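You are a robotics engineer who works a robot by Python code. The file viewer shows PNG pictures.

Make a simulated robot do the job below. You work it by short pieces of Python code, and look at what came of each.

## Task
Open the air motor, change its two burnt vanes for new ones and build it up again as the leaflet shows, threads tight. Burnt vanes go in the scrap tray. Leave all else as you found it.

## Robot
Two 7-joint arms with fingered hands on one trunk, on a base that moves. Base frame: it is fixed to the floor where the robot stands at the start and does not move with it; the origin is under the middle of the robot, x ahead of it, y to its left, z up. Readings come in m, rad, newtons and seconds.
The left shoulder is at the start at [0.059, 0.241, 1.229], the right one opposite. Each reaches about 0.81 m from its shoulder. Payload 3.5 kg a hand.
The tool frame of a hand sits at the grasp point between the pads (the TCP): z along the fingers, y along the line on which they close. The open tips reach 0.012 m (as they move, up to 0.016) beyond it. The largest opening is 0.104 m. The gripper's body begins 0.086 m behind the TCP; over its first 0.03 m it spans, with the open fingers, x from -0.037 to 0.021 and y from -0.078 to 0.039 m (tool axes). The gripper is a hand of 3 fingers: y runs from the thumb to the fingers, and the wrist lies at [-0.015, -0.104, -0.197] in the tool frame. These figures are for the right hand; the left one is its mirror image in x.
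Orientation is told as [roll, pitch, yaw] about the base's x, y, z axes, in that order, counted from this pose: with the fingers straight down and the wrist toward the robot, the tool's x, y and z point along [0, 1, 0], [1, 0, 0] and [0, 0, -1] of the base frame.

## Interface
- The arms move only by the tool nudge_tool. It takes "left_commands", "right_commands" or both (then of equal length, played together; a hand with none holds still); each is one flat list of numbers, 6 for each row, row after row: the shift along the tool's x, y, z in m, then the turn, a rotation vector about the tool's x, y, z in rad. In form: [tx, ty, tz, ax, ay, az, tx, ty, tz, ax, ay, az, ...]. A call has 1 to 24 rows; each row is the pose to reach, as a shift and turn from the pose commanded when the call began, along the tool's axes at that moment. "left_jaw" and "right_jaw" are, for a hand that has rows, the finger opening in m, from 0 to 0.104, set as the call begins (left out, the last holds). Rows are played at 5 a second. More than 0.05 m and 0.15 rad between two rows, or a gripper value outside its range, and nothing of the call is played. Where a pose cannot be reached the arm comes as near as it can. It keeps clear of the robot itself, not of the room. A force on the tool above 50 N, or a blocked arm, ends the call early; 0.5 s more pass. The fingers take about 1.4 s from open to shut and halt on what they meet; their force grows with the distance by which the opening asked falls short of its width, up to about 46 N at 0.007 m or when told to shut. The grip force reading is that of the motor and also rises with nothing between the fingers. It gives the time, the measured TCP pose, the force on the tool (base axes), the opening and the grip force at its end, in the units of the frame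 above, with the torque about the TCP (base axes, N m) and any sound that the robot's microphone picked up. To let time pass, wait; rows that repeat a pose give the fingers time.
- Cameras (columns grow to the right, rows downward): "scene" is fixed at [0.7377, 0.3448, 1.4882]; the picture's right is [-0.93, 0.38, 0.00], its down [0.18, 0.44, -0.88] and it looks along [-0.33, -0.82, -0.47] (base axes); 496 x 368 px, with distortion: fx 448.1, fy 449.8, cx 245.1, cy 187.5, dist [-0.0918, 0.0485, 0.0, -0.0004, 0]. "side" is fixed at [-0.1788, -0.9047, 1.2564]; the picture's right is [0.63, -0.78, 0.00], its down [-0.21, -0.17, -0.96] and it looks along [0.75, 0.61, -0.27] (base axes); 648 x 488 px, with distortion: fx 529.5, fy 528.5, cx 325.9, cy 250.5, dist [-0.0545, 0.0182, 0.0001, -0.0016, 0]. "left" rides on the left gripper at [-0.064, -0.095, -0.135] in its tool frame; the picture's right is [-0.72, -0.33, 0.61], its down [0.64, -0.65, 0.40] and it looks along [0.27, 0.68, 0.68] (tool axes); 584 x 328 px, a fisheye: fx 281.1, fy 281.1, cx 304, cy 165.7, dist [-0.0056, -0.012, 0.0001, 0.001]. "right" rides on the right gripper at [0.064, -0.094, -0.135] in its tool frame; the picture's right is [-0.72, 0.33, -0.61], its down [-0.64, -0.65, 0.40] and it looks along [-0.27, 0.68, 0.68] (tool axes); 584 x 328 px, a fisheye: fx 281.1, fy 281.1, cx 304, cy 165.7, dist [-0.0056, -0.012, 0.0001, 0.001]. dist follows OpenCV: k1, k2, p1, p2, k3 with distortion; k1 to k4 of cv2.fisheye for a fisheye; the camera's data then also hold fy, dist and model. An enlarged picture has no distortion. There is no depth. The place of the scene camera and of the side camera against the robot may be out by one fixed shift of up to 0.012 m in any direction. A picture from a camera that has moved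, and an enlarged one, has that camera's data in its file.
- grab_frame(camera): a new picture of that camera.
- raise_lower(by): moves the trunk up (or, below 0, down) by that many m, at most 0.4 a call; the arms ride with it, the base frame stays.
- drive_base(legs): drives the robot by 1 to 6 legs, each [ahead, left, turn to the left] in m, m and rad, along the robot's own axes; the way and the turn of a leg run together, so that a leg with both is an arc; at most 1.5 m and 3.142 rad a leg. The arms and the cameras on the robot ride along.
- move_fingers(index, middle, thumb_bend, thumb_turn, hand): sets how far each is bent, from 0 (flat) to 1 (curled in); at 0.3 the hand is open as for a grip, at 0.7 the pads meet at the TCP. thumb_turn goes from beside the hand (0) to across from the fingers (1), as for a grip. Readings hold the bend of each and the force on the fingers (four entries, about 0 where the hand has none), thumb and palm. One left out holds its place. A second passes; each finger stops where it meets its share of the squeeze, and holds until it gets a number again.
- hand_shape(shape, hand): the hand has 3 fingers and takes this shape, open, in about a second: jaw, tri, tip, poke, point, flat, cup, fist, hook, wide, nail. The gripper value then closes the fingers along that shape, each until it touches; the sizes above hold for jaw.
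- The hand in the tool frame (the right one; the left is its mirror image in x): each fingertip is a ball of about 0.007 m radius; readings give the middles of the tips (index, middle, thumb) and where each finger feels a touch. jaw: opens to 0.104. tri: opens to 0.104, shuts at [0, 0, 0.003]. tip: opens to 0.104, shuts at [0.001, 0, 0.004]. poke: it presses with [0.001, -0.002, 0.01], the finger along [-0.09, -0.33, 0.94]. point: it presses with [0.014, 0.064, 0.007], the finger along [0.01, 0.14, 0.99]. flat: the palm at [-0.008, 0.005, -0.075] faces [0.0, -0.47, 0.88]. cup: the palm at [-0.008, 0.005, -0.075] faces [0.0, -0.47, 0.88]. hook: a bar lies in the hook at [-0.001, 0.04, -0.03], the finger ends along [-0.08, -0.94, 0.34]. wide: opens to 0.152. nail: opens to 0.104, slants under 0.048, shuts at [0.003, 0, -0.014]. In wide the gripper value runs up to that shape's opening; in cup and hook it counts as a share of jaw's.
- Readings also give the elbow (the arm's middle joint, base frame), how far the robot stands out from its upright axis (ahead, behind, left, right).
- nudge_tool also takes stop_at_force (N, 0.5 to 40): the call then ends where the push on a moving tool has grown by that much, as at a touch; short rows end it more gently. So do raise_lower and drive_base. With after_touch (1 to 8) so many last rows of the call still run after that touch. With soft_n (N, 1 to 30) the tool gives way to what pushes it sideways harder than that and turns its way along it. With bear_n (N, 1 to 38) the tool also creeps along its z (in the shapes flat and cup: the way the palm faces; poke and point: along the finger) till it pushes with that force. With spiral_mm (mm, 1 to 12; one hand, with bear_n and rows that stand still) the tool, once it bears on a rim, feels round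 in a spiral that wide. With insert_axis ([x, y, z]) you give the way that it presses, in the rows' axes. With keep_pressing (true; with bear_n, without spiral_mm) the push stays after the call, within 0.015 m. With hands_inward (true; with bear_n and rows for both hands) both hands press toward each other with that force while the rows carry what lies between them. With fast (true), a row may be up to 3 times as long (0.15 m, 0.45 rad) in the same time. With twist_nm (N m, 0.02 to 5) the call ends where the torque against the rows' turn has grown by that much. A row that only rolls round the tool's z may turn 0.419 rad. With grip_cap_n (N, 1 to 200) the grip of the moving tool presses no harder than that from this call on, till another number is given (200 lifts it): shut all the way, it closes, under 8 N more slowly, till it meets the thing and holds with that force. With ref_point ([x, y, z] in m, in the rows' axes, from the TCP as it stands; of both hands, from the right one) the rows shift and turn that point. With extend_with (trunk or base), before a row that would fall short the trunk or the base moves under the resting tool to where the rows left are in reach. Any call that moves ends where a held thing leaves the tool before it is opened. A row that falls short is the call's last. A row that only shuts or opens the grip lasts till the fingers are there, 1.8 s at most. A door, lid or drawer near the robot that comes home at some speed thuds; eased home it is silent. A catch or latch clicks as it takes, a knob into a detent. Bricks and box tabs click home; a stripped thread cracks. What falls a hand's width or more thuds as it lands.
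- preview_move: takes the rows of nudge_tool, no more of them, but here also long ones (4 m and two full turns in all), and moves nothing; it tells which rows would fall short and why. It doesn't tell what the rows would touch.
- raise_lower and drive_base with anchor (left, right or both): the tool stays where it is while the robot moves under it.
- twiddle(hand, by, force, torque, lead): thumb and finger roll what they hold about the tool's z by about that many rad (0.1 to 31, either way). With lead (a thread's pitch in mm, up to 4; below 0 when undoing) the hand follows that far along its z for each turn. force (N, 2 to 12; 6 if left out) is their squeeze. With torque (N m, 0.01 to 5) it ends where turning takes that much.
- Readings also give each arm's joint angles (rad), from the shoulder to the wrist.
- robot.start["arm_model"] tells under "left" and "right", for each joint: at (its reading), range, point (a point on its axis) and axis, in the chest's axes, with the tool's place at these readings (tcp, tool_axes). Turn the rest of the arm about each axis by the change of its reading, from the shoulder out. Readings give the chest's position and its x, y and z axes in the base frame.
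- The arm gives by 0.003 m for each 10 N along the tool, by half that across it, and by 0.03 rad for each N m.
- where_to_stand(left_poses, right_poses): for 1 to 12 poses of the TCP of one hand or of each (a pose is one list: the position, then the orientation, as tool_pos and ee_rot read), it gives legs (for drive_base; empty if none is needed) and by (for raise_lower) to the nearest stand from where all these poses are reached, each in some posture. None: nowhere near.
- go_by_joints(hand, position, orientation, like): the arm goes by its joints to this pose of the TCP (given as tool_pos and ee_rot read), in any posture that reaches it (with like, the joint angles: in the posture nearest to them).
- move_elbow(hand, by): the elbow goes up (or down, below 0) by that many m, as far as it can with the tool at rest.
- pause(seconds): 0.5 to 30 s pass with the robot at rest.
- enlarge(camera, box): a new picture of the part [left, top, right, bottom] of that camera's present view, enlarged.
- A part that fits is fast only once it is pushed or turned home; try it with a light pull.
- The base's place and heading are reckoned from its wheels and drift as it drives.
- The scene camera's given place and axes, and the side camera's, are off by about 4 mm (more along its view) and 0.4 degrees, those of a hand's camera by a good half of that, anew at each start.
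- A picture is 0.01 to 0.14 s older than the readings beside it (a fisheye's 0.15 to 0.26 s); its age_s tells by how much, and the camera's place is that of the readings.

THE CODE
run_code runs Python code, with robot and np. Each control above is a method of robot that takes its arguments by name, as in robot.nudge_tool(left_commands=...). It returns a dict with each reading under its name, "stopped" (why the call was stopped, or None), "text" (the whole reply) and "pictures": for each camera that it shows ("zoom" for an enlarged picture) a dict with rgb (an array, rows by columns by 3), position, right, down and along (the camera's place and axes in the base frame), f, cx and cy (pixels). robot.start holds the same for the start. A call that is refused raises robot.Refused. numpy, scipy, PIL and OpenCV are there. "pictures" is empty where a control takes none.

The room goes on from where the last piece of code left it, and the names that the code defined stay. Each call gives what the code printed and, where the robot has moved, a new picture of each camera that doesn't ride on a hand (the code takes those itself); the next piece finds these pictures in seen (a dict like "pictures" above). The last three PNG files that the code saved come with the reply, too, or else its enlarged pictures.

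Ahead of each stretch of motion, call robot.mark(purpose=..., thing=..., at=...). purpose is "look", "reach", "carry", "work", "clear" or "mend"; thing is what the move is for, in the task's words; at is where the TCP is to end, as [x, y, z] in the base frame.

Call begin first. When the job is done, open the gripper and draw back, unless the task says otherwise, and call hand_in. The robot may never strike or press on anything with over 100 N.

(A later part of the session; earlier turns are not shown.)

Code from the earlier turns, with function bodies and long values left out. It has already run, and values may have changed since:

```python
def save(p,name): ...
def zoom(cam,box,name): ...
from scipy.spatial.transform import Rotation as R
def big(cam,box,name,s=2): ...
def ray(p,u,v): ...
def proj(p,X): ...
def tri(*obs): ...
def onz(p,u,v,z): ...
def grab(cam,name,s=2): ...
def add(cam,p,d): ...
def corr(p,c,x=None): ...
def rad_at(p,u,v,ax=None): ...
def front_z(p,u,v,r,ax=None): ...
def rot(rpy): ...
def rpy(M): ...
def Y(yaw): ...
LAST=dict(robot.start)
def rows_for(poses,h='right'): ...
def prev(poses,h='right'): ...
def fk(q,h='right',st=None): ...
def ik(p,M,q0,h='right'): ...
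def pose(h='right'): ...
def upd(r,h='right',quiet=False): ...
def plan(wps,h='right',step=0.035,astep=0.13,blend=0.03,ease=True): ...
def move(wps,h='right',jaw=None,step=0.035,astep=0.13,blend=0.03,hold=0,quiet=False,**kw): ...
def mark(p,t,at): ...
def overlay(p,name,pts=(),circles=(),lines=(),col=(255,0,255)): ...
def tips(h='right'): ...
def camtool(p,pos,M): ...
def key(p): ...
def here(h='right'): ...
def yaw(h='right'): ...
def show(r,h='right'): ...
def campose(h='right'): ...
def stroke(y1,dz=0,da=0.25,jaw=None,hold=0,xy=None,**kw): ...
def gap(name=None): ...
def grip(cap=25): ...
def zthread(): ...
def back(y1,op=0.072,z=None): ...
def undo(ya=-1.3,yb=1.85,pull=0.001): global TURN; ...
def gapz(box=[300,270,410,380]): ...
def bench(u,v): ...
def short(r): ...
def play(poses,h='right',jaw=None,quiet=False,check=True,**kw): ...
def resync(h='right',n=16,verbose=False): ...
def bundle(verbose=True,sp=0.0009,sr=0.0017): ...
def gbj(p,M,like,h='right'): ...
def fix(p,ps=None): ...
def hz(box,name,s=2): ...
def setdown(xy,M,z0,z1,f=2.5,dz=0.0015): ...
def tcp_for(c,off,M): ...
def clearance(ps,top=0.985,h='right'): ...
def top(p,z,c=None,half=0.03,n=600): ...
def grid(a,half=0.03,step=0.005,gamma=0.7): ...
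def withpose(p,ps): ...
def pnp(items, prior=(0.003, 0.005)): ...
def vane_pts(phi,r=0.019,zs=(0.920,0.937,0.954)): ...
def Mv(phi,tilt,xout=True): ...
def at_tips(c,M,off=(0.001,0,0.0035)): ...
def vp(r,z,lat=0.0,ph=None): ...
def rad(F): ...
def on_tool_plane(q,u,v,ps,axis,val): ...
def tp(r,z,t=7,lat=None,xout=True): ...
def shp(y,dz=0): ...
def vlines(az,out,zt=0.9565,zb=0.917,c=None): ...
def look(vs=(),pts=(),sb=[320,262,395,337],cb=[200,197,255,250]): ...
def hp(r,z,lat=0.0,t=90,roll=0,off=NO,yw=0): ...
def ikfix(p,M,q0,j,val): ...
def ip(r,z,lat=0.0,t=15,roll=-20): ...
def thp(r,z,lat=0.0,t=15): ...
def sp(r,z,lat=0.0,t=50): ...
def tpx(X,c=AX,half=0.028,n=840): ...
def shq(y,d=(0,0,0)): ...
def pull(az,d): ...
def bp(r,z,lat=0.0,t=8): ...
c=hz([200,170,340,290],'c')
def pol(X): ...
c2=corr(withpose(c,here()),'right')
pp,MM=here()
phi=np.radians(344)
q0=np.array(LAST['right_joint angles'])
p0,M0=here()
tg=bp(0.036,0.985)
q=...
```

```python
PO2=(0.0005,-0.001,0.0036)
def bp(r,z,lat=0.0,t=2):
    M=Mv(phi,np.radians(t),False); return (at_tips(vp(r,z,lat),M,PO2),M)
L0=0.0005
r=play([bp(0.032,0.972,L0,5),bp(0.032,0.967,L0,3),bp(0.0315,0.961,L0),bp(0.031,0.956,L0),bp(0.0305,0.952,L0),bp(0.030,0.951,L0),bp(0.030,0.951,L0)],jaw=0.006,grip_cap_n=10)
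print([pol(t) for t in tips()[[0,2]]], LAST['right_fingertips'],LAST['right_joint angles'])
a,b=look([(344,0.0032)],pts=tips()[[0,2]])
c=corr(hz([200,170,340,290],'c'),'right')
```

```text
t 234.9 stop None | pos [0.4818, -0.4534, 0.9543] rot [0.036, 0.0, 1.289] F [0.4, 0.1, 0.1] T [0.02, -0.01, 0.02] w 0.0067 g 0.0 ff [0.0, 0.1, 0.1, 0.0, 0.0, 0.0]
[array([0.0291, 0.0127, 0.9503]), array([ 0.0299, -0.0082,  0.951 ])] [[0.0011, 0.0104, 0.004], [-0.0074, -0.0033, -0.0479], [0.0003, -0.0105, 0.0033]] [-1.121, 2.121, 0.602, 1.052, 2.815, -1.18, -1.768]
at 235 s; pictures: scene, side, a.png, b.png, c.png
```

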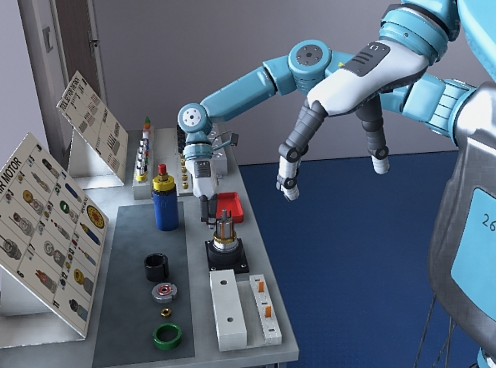

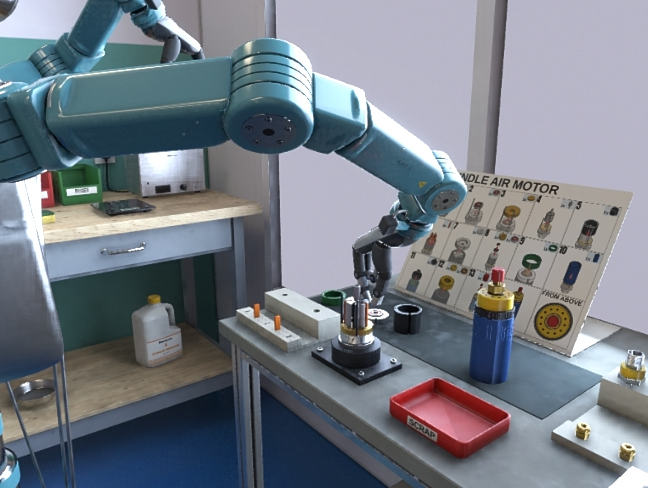

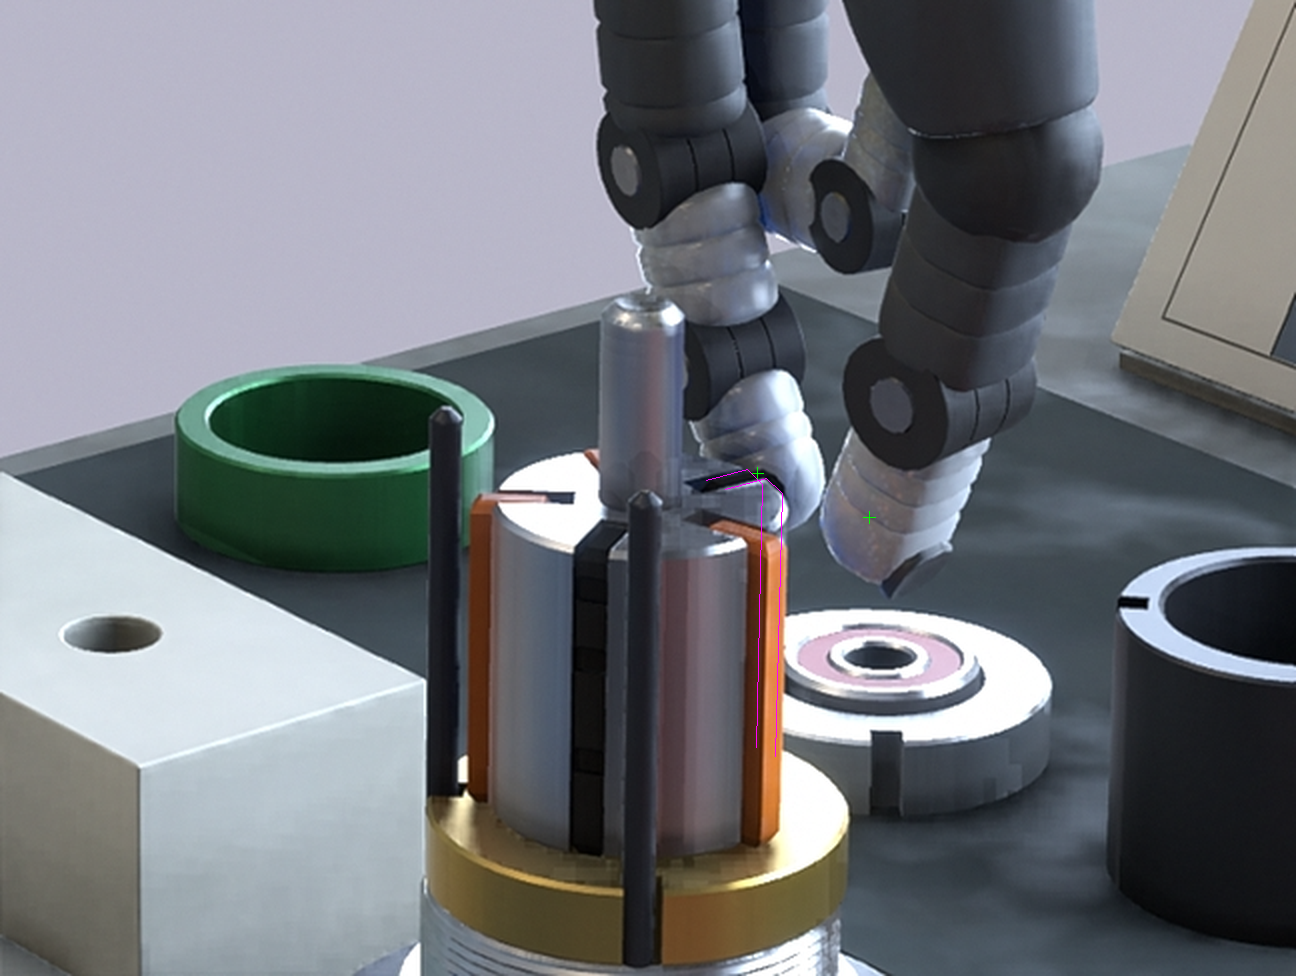

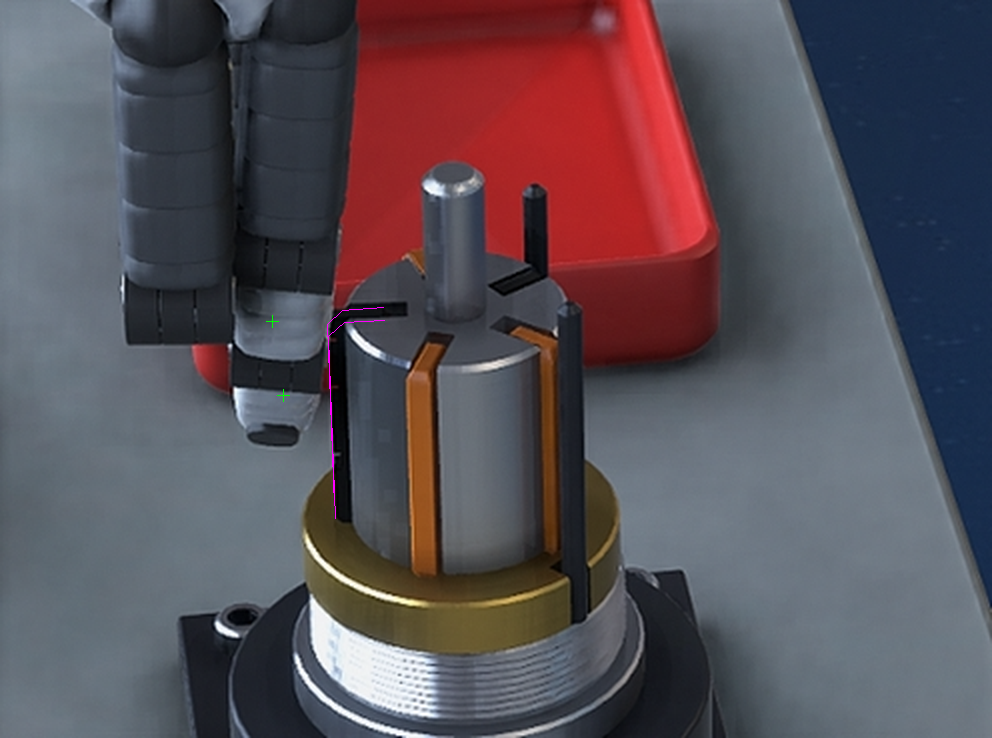

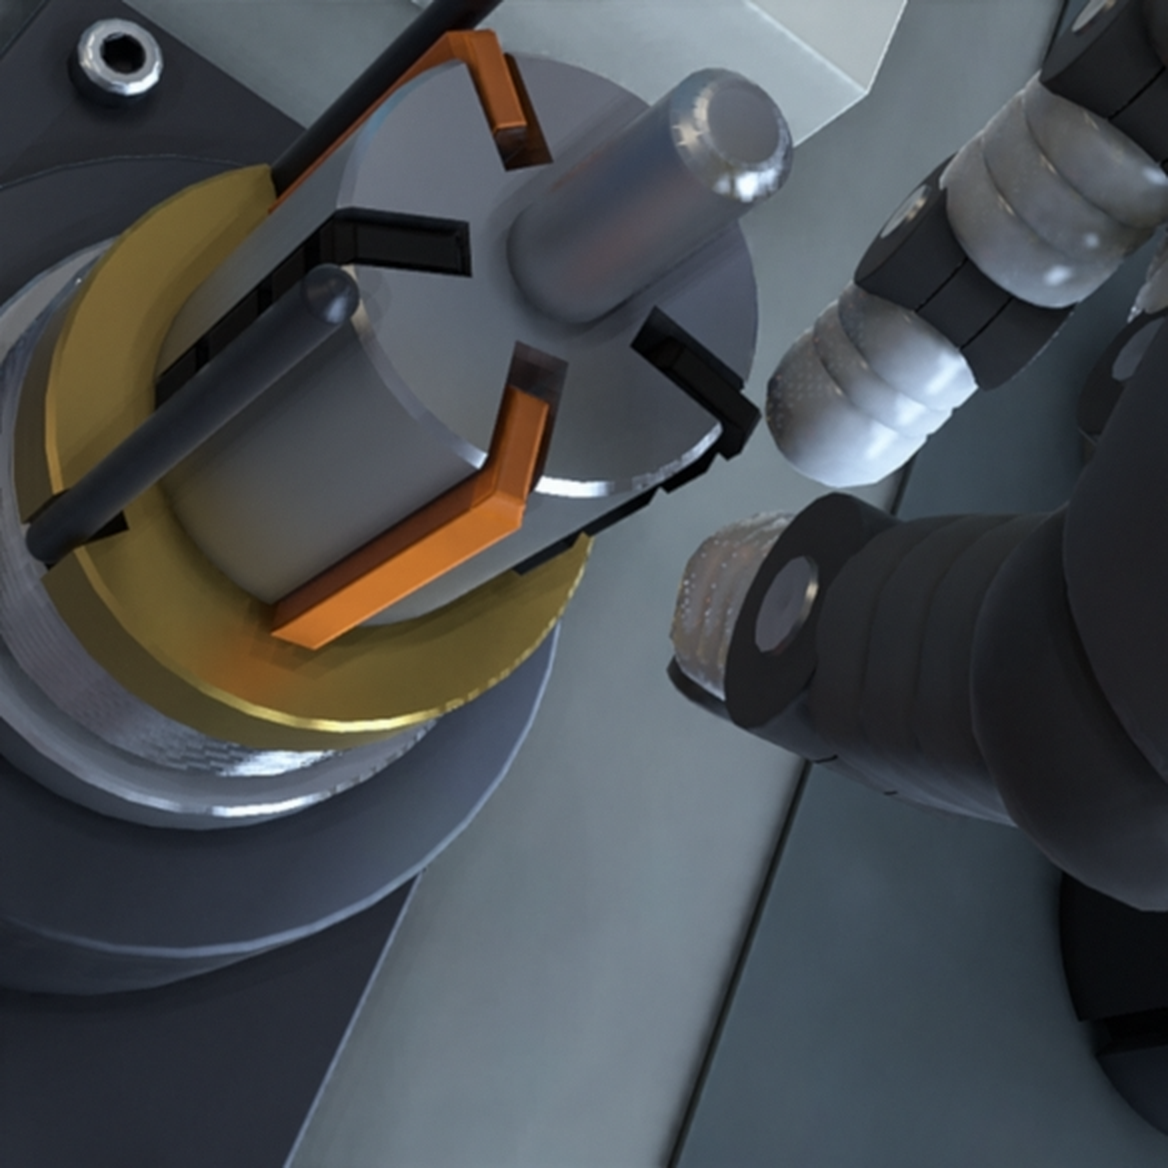

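```python
L0=-0.0008
r=play([bp(x,0.951,L0) for x in (0.0275,0.025,0.023,0.0215,0.020,0.019,0.018,0.018,0.018)],stop_at_force=4.5)
print([pol(t) for t in tips()[[0,2]]], LAST['right_fingertips'],LAST['right_joint angles'])
a,b=look([(344,0.0032)],pts=tips()[[0,2]])
c=corr(hz([220,170,340,290],'c'),'right')
```

```text
t 237.0 stop None | pos [0.4701, -0.4524, 0.9538] rot [0.036, 0.0, 1.289] F [2.31, -0.28, 0.84] T [-0.04, -0.04, 0.01] w 0.0067 g 0.0 ff [2.1, 0.0, 0.1, 0.1, 1.0, 0.0]
    {'right_touch': [[0.0051, 0.0081, 0.0048], None, [0.0061, -0.0092, 0.0039]]}
[array([0.0174, 0.011 , 0.9498]), array([ 0.0202, -0.0124,  0.9502])] [[0.0013, 0.011, 0.004], [-0.0074, -0.0033, -0.0479], [-0.0015, -0.0124, 0.0035]] [-1.068, 2.073, 0.579, 1.136, 2.775, -1.147, -1.747]
at 237 s; pictures: scene, side, a.png, b.png, c.png
```

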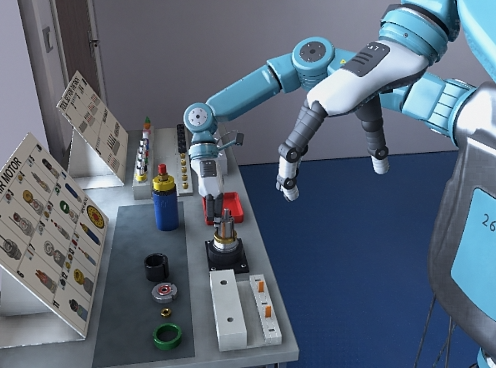

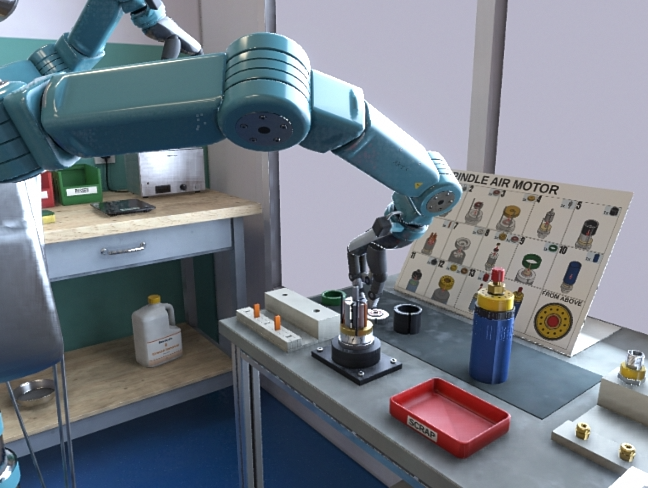

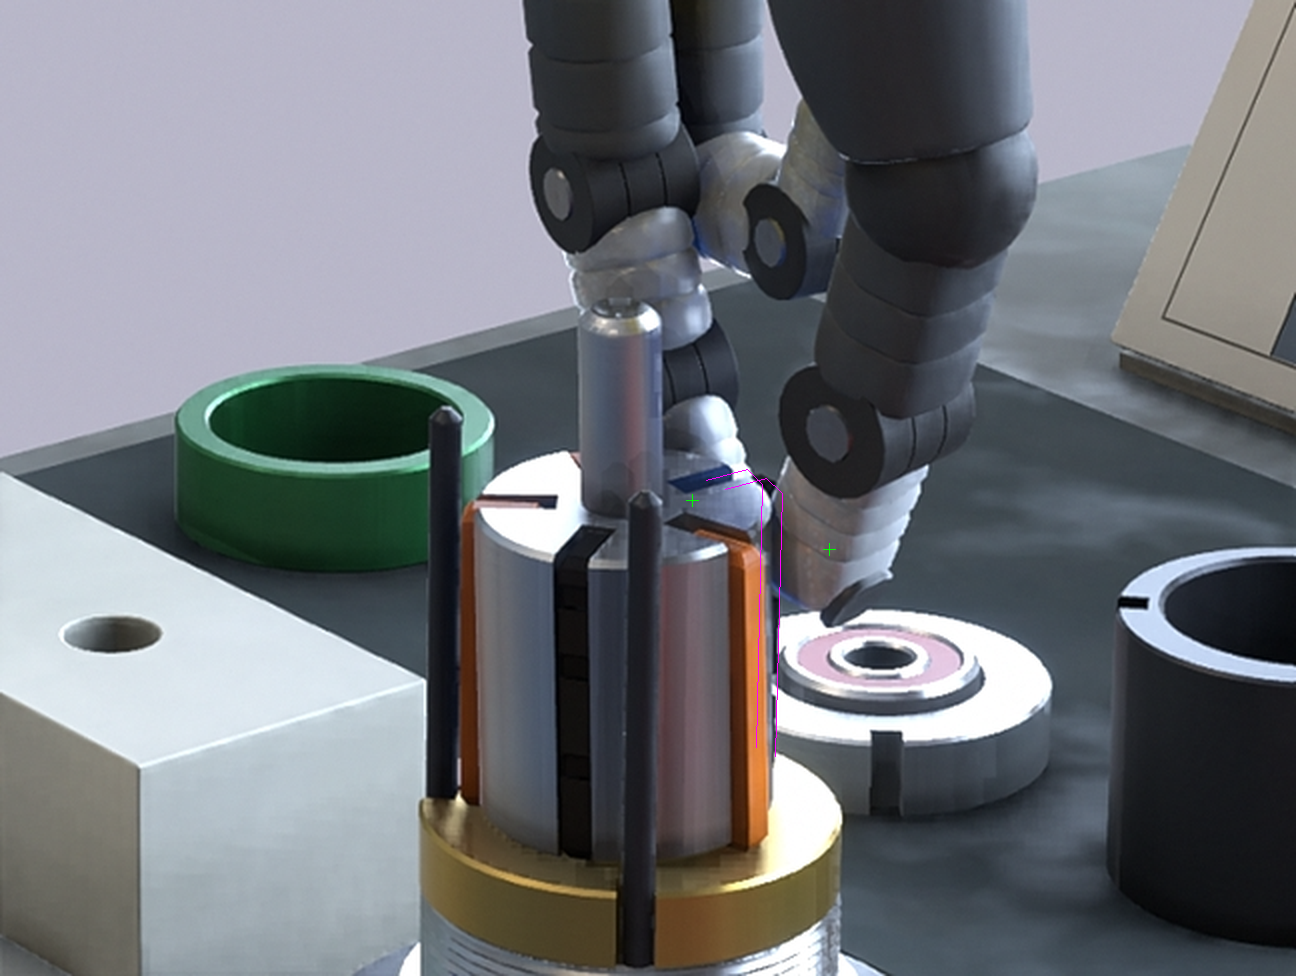

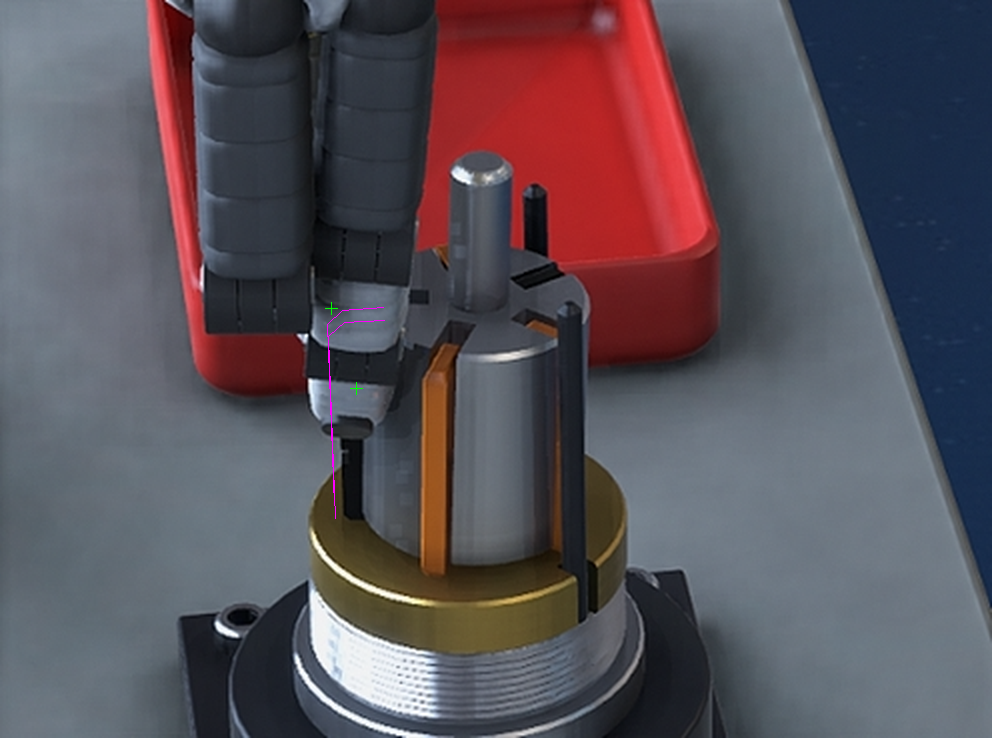

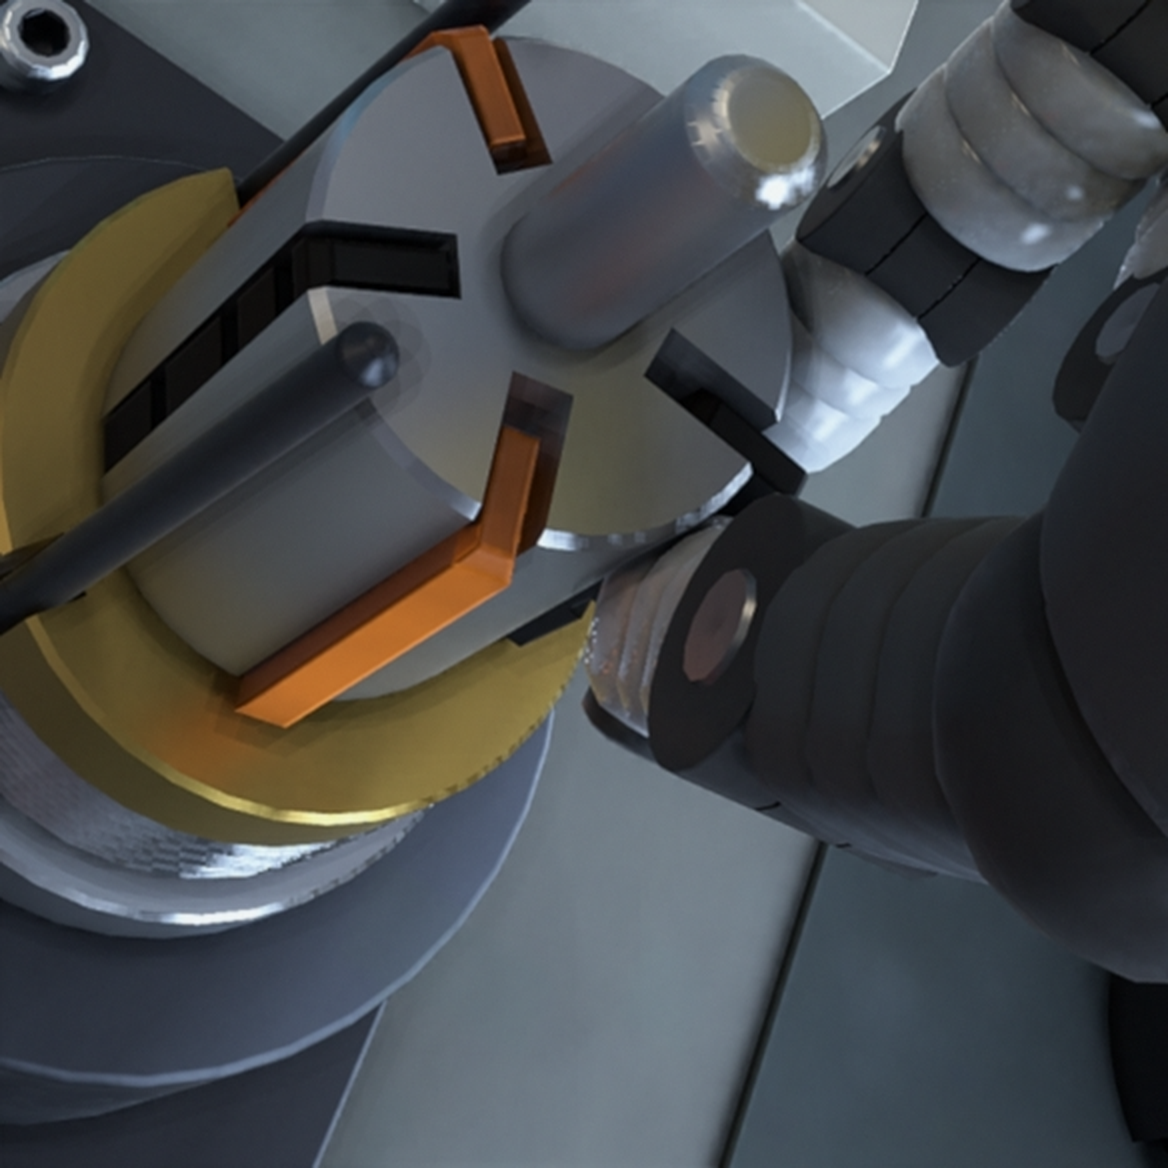

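```python
def bp(r,z,lat=0.0,t=2,yw=0):
    M=R.from_rotvec([0,0,np.radians(yw)]).as_matrix()@Mv(phi,np.radians(t),False); return (at_tips(vp(r,z,lat),M,PO2),M)
r=play([bp(0.0175,0.951,L0,2,-2),bp(0.0168,0.951,L0,2,-4),bp(0.0162,0.951,L0,2,-6),bp(0.0162,0.951,L0,2,-6),bp(0.0162,0.951,L0,2,-6)],stop_at_force=3.5)
print([pol(t) for t in tips()[[0,2]]], LAST['right_fingertips'],LAST['right_joint angles'])
a,b=look([(344,0.0019)],pts=tips()[[0,2]])
c=corr(hz([220,170,340,290],'c'),'right')
```

```text
t 238.3 stop None | pos [0.4702, -0.4519, 0.9545] rot [0.031, 0.002, 1.185] F [3.66, -1.1, 0.6] T [0.01, 0.0, 0.02] w 0.0059 g 0.1 ff [1.6, 0.0, 0.0, 0.0, 3.2, 0.1]
    {'right_touch': [[0.005, 0.0069, 0.0048], None, [0.0051, -0.0091, 0.0031]]}
[array([0.018 , 0.0104, 0.9504]), array([ 0.019 , -0.0122,  0.9511])] [[0.0017, 0.0098, 0.0041], [-0.0074, -0.0033, -0.0479], [-0.0017, -0.0126, 0.0034]] [-1.009, 2.03, 0.548, 1.22, 2.744, -1.051, -1.644]
at 238 s; pictures: scene, side, a.png, b.png, c.png
```

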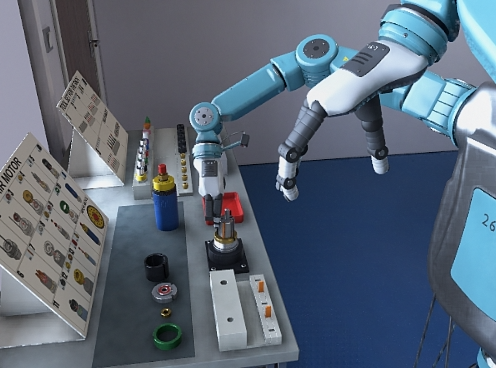

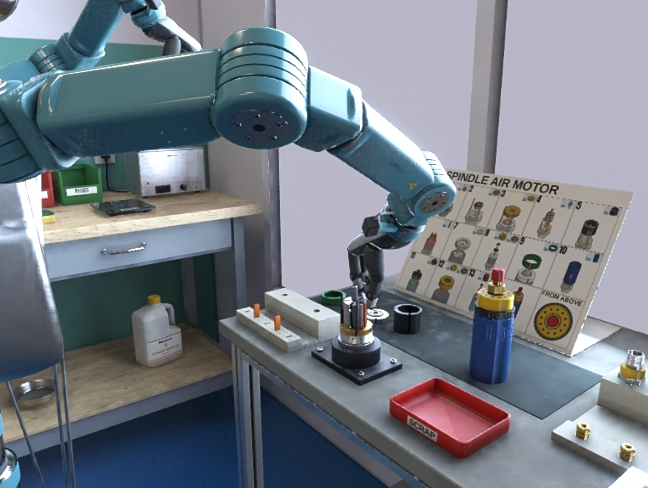

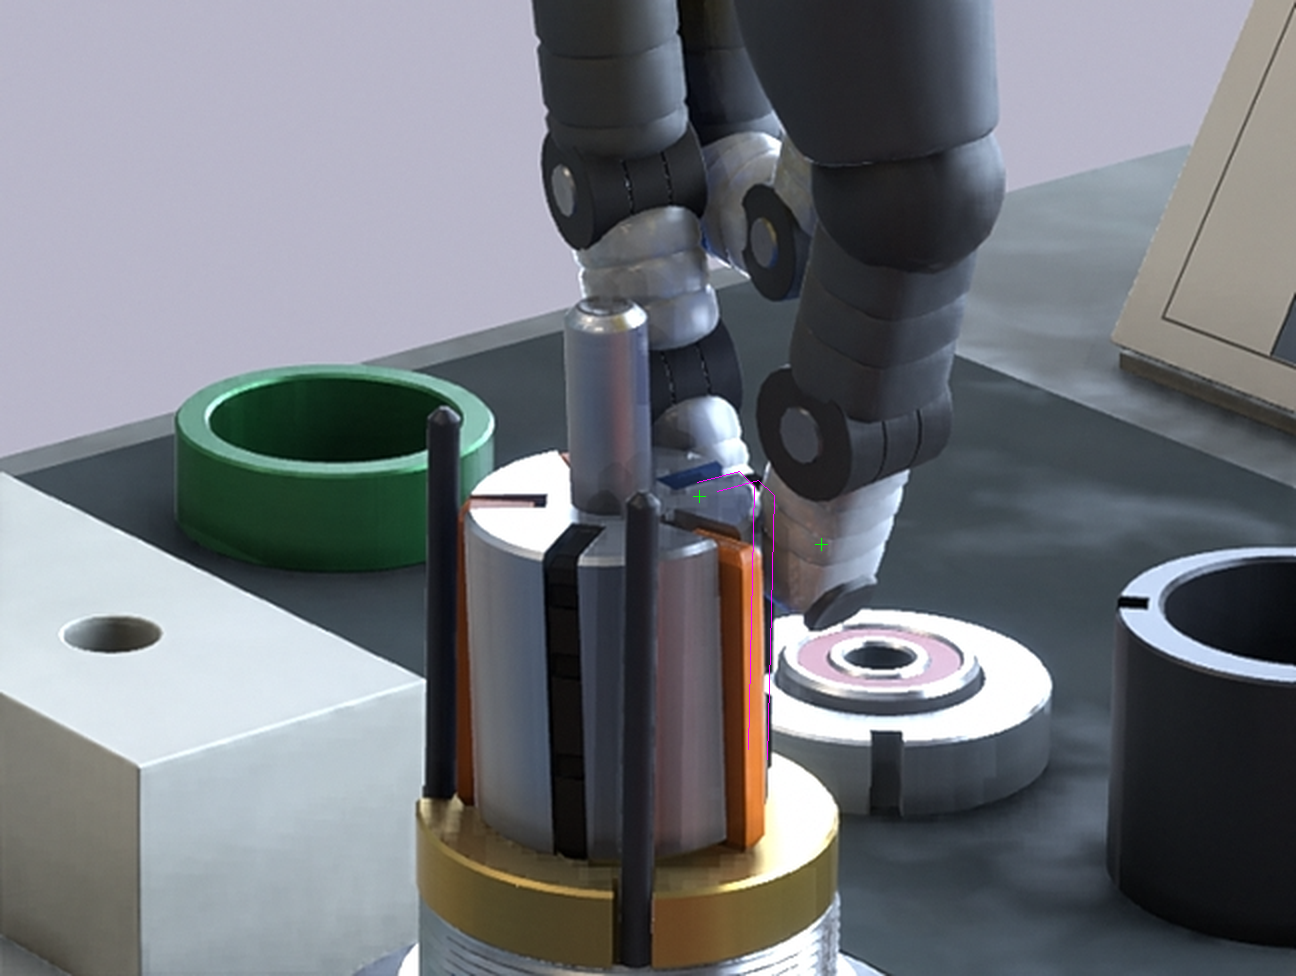

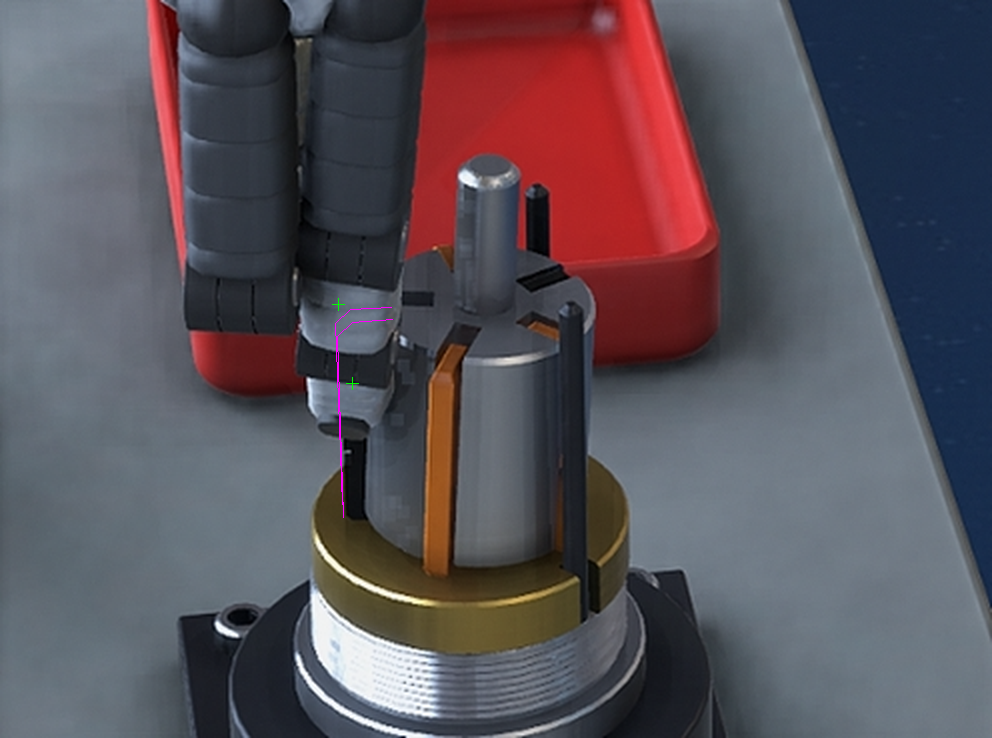

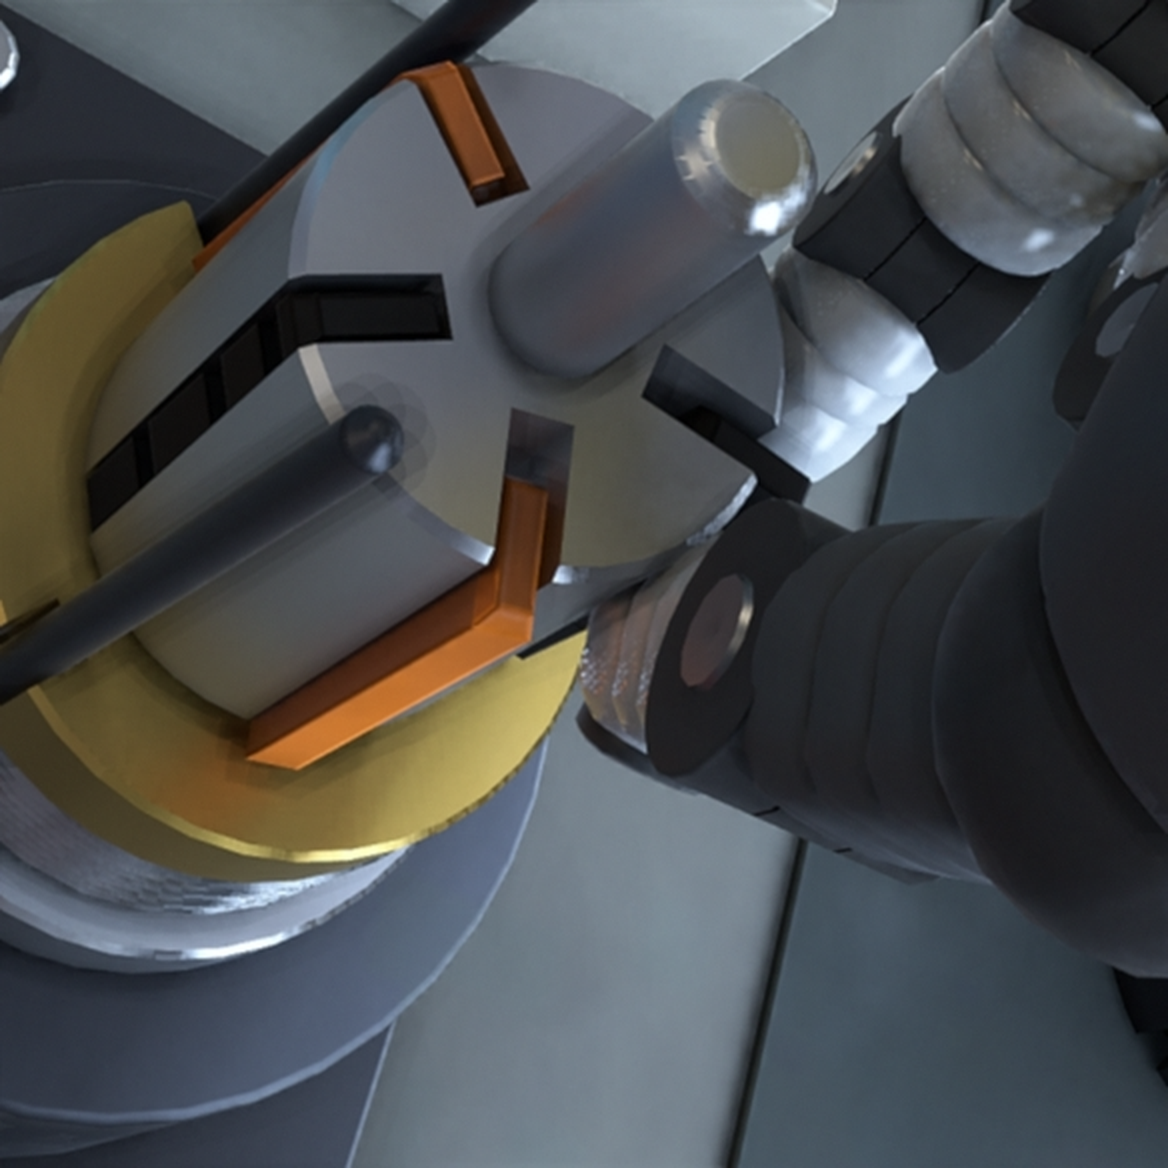

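```python
mark('work','burnt vane 2: pinch it and draw it out',bp(0.024,0.952,L0,2,-3)[0])
r=play([here(),bp(0.018,0.951,L0,2,-5),bp(0.0205,0.9513,L0,2,-4),bp(0.023,0.9517,L0,2,-3),bp(0.0245,0.952,L0,2,-3)],jaw=0.0,grip_cap_n=5)
print([pol(t) for t in tips()[[0,2]]], LAST['right_fingertips'],LAST['right_joint angles'])
a,b=look([],pts=tips()[[0,2]])
c=corr(hz([220,170,340,290],'c'),'right')
```

```text
t 239.6 stop None | pos [0.4764, -0.4517, 0.9561] rot [0.032, 0.002, 1.243] F [0.3, 0.4, 0.0] T [0.0, -0.02, 0.01] w 0.0024 g 2.9 ff [3.0, 0.1, 0.0, 0.1, 2.8, 0.0]
    {'right_touch': [[0.001, 0.0021, 0.004], None, [0.0002, -0.0023, 0.0031]]}
[array([0.0239, 0.0091, 0.9525]), array([ 0.0252, -0.0057,  0.9535])] [[0.001, 0.0067, 0.0036], [-0.008, -0.0031, -0.0529], [-0.001, -0.0081, 0.0026]] [-1.066, 2.073, 0.585, 1.134, 2.775, -1.121, -1.707]
at 240 s; pictures: scene, side, a.png, b.png, c.png
```

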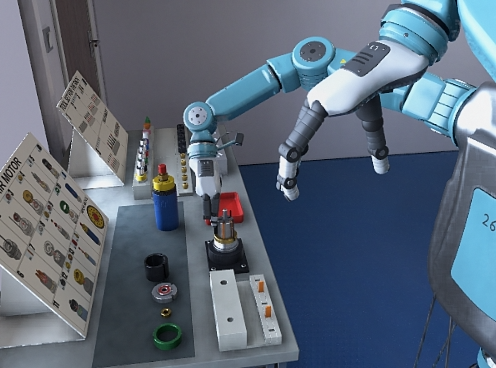

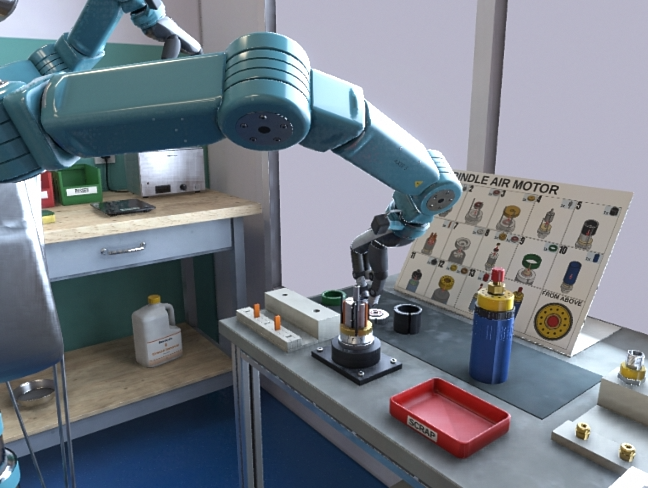

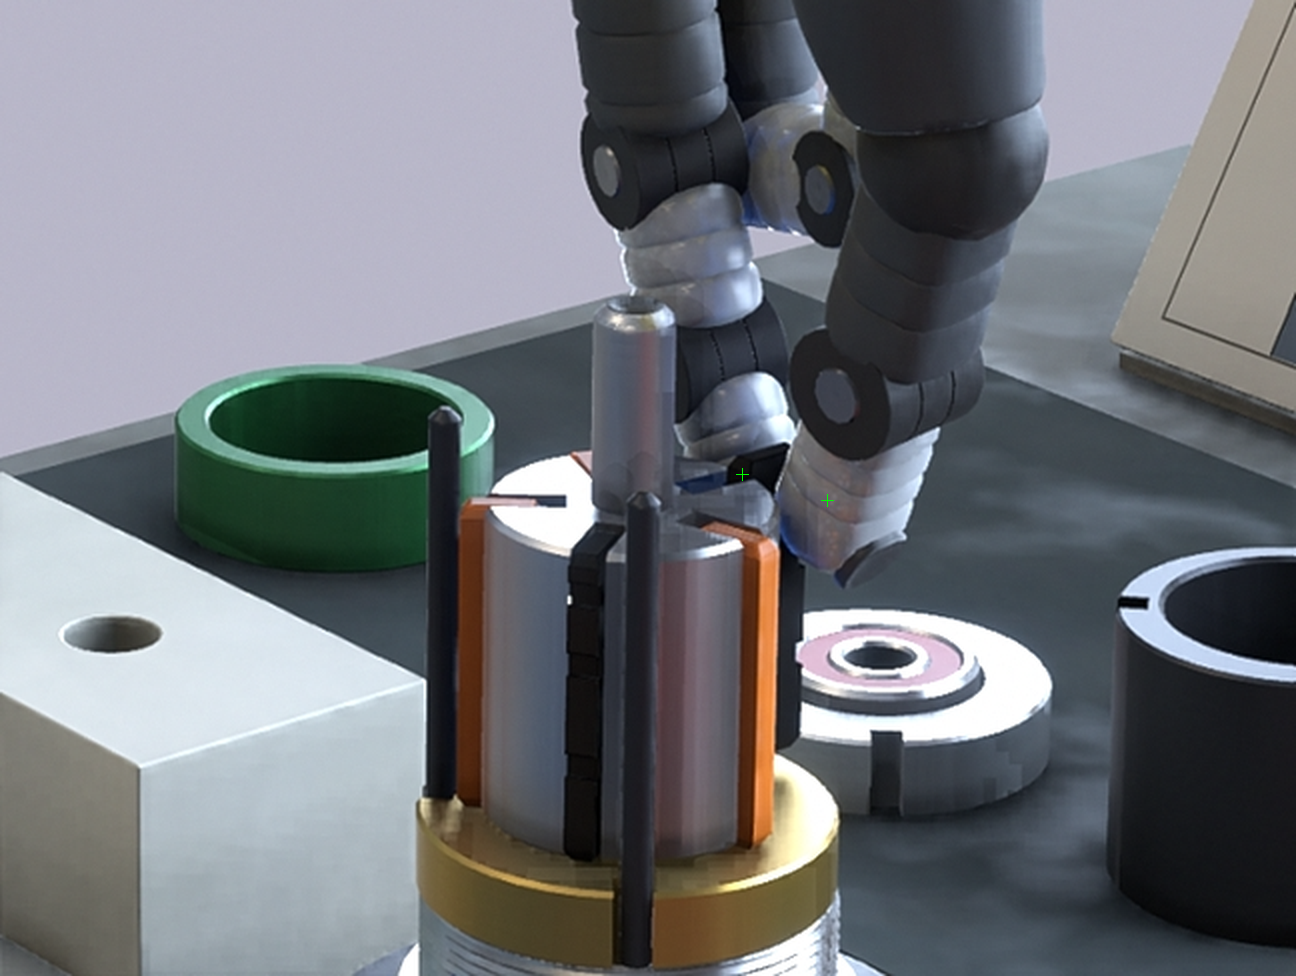

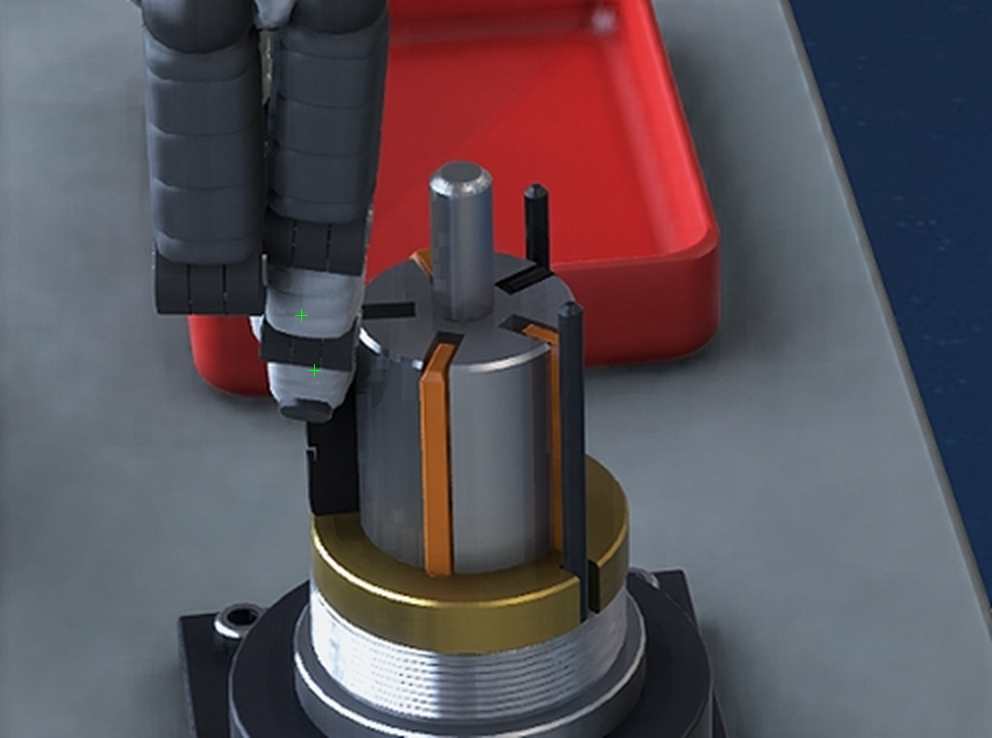

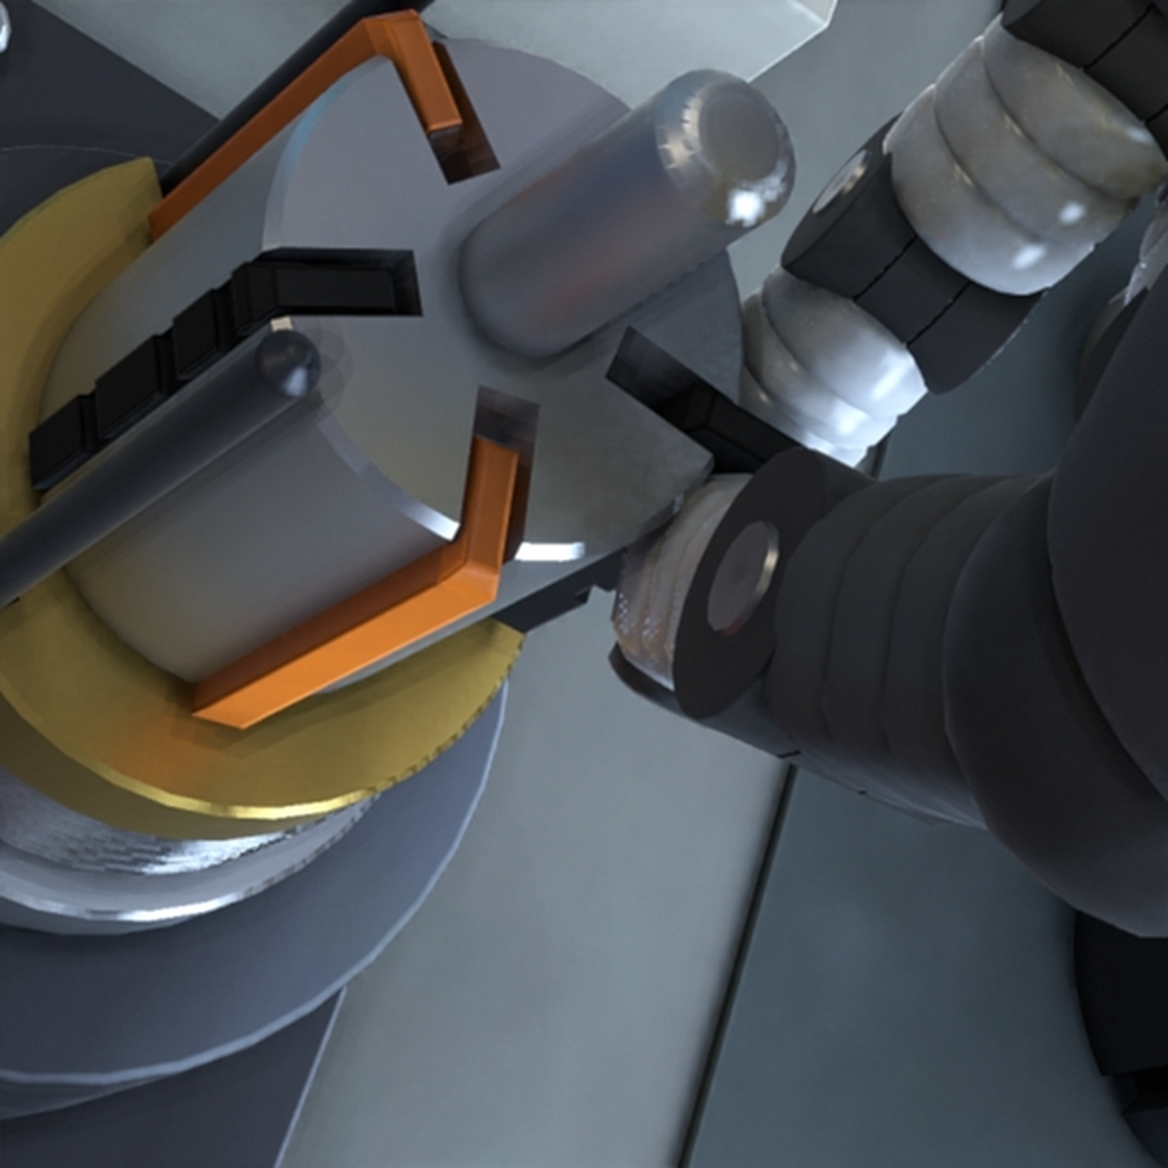

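```python
mark('reach','burnt vane 2 (deeper hold)',bp(0.0208,0.950,L0,2,-3)[0])
r=play([bp(0.0245,0.9502,L0,2,-3)])
r=play([bp(0.0245,0.9502,L0,2,-3),bp(0.0245,0.9502,L0,2,-3),bp(0.0225,0.9502,L0,2,-3),bp(0.0205,0.9502,L0,2,-3),bp(0.0205,0.9502,L0,2,-3)],jaw=0.0055,grip_cap_n=5)
print([pol(t) for t in tips()[[0,2]]], LAST['right_fingertips'])
a,b=look([],pts=tips()[[0,2]])
c=corr(hz([220,170,340,290],'c'),'right')
```

```text
t 240.1 stop None | pos [0.4765, -0.4551, 0.9542] rot [0.032, 0.003, 1.243] F [1.3, 0.3, 0.2] T [0.02, 0.02, 0.03] w 0.0026 g 3.0 ff [2.9, 0.1, 0.1, 0.1, 2.7, 0.0]
    {'right_touch': [[0.0005, 0.0021, 0.0038], None, [-0.0003, -0.0016, 0.0026]]}
t 241.3 stop None | pos [0.473, -0.4544, 0.9545] rot [0.03, 0.003, 1.24] F [1.3, -0.6, 0.6] T [-0.04, -0.01, -0.01] w 0.0058 g 0.0 ff [1.7, 0.0, 0.0, 0.1, 0.2, 0.0]
    {'right_touch': [[0.0066, 0.0081, 0.0036], None, None]}
[array([0.0217, 0.0084, 0.9506]), array([ 0.0226, -0.0117,  0.9518])] [[0.0008, 0.0095, 0.0039], [-0.0072, -0.0043, -0.0504], [-0.0011, -0.0105, 0.0027]]
at 241 s; pictures: scene, side, a.png, b.png, c.png
```

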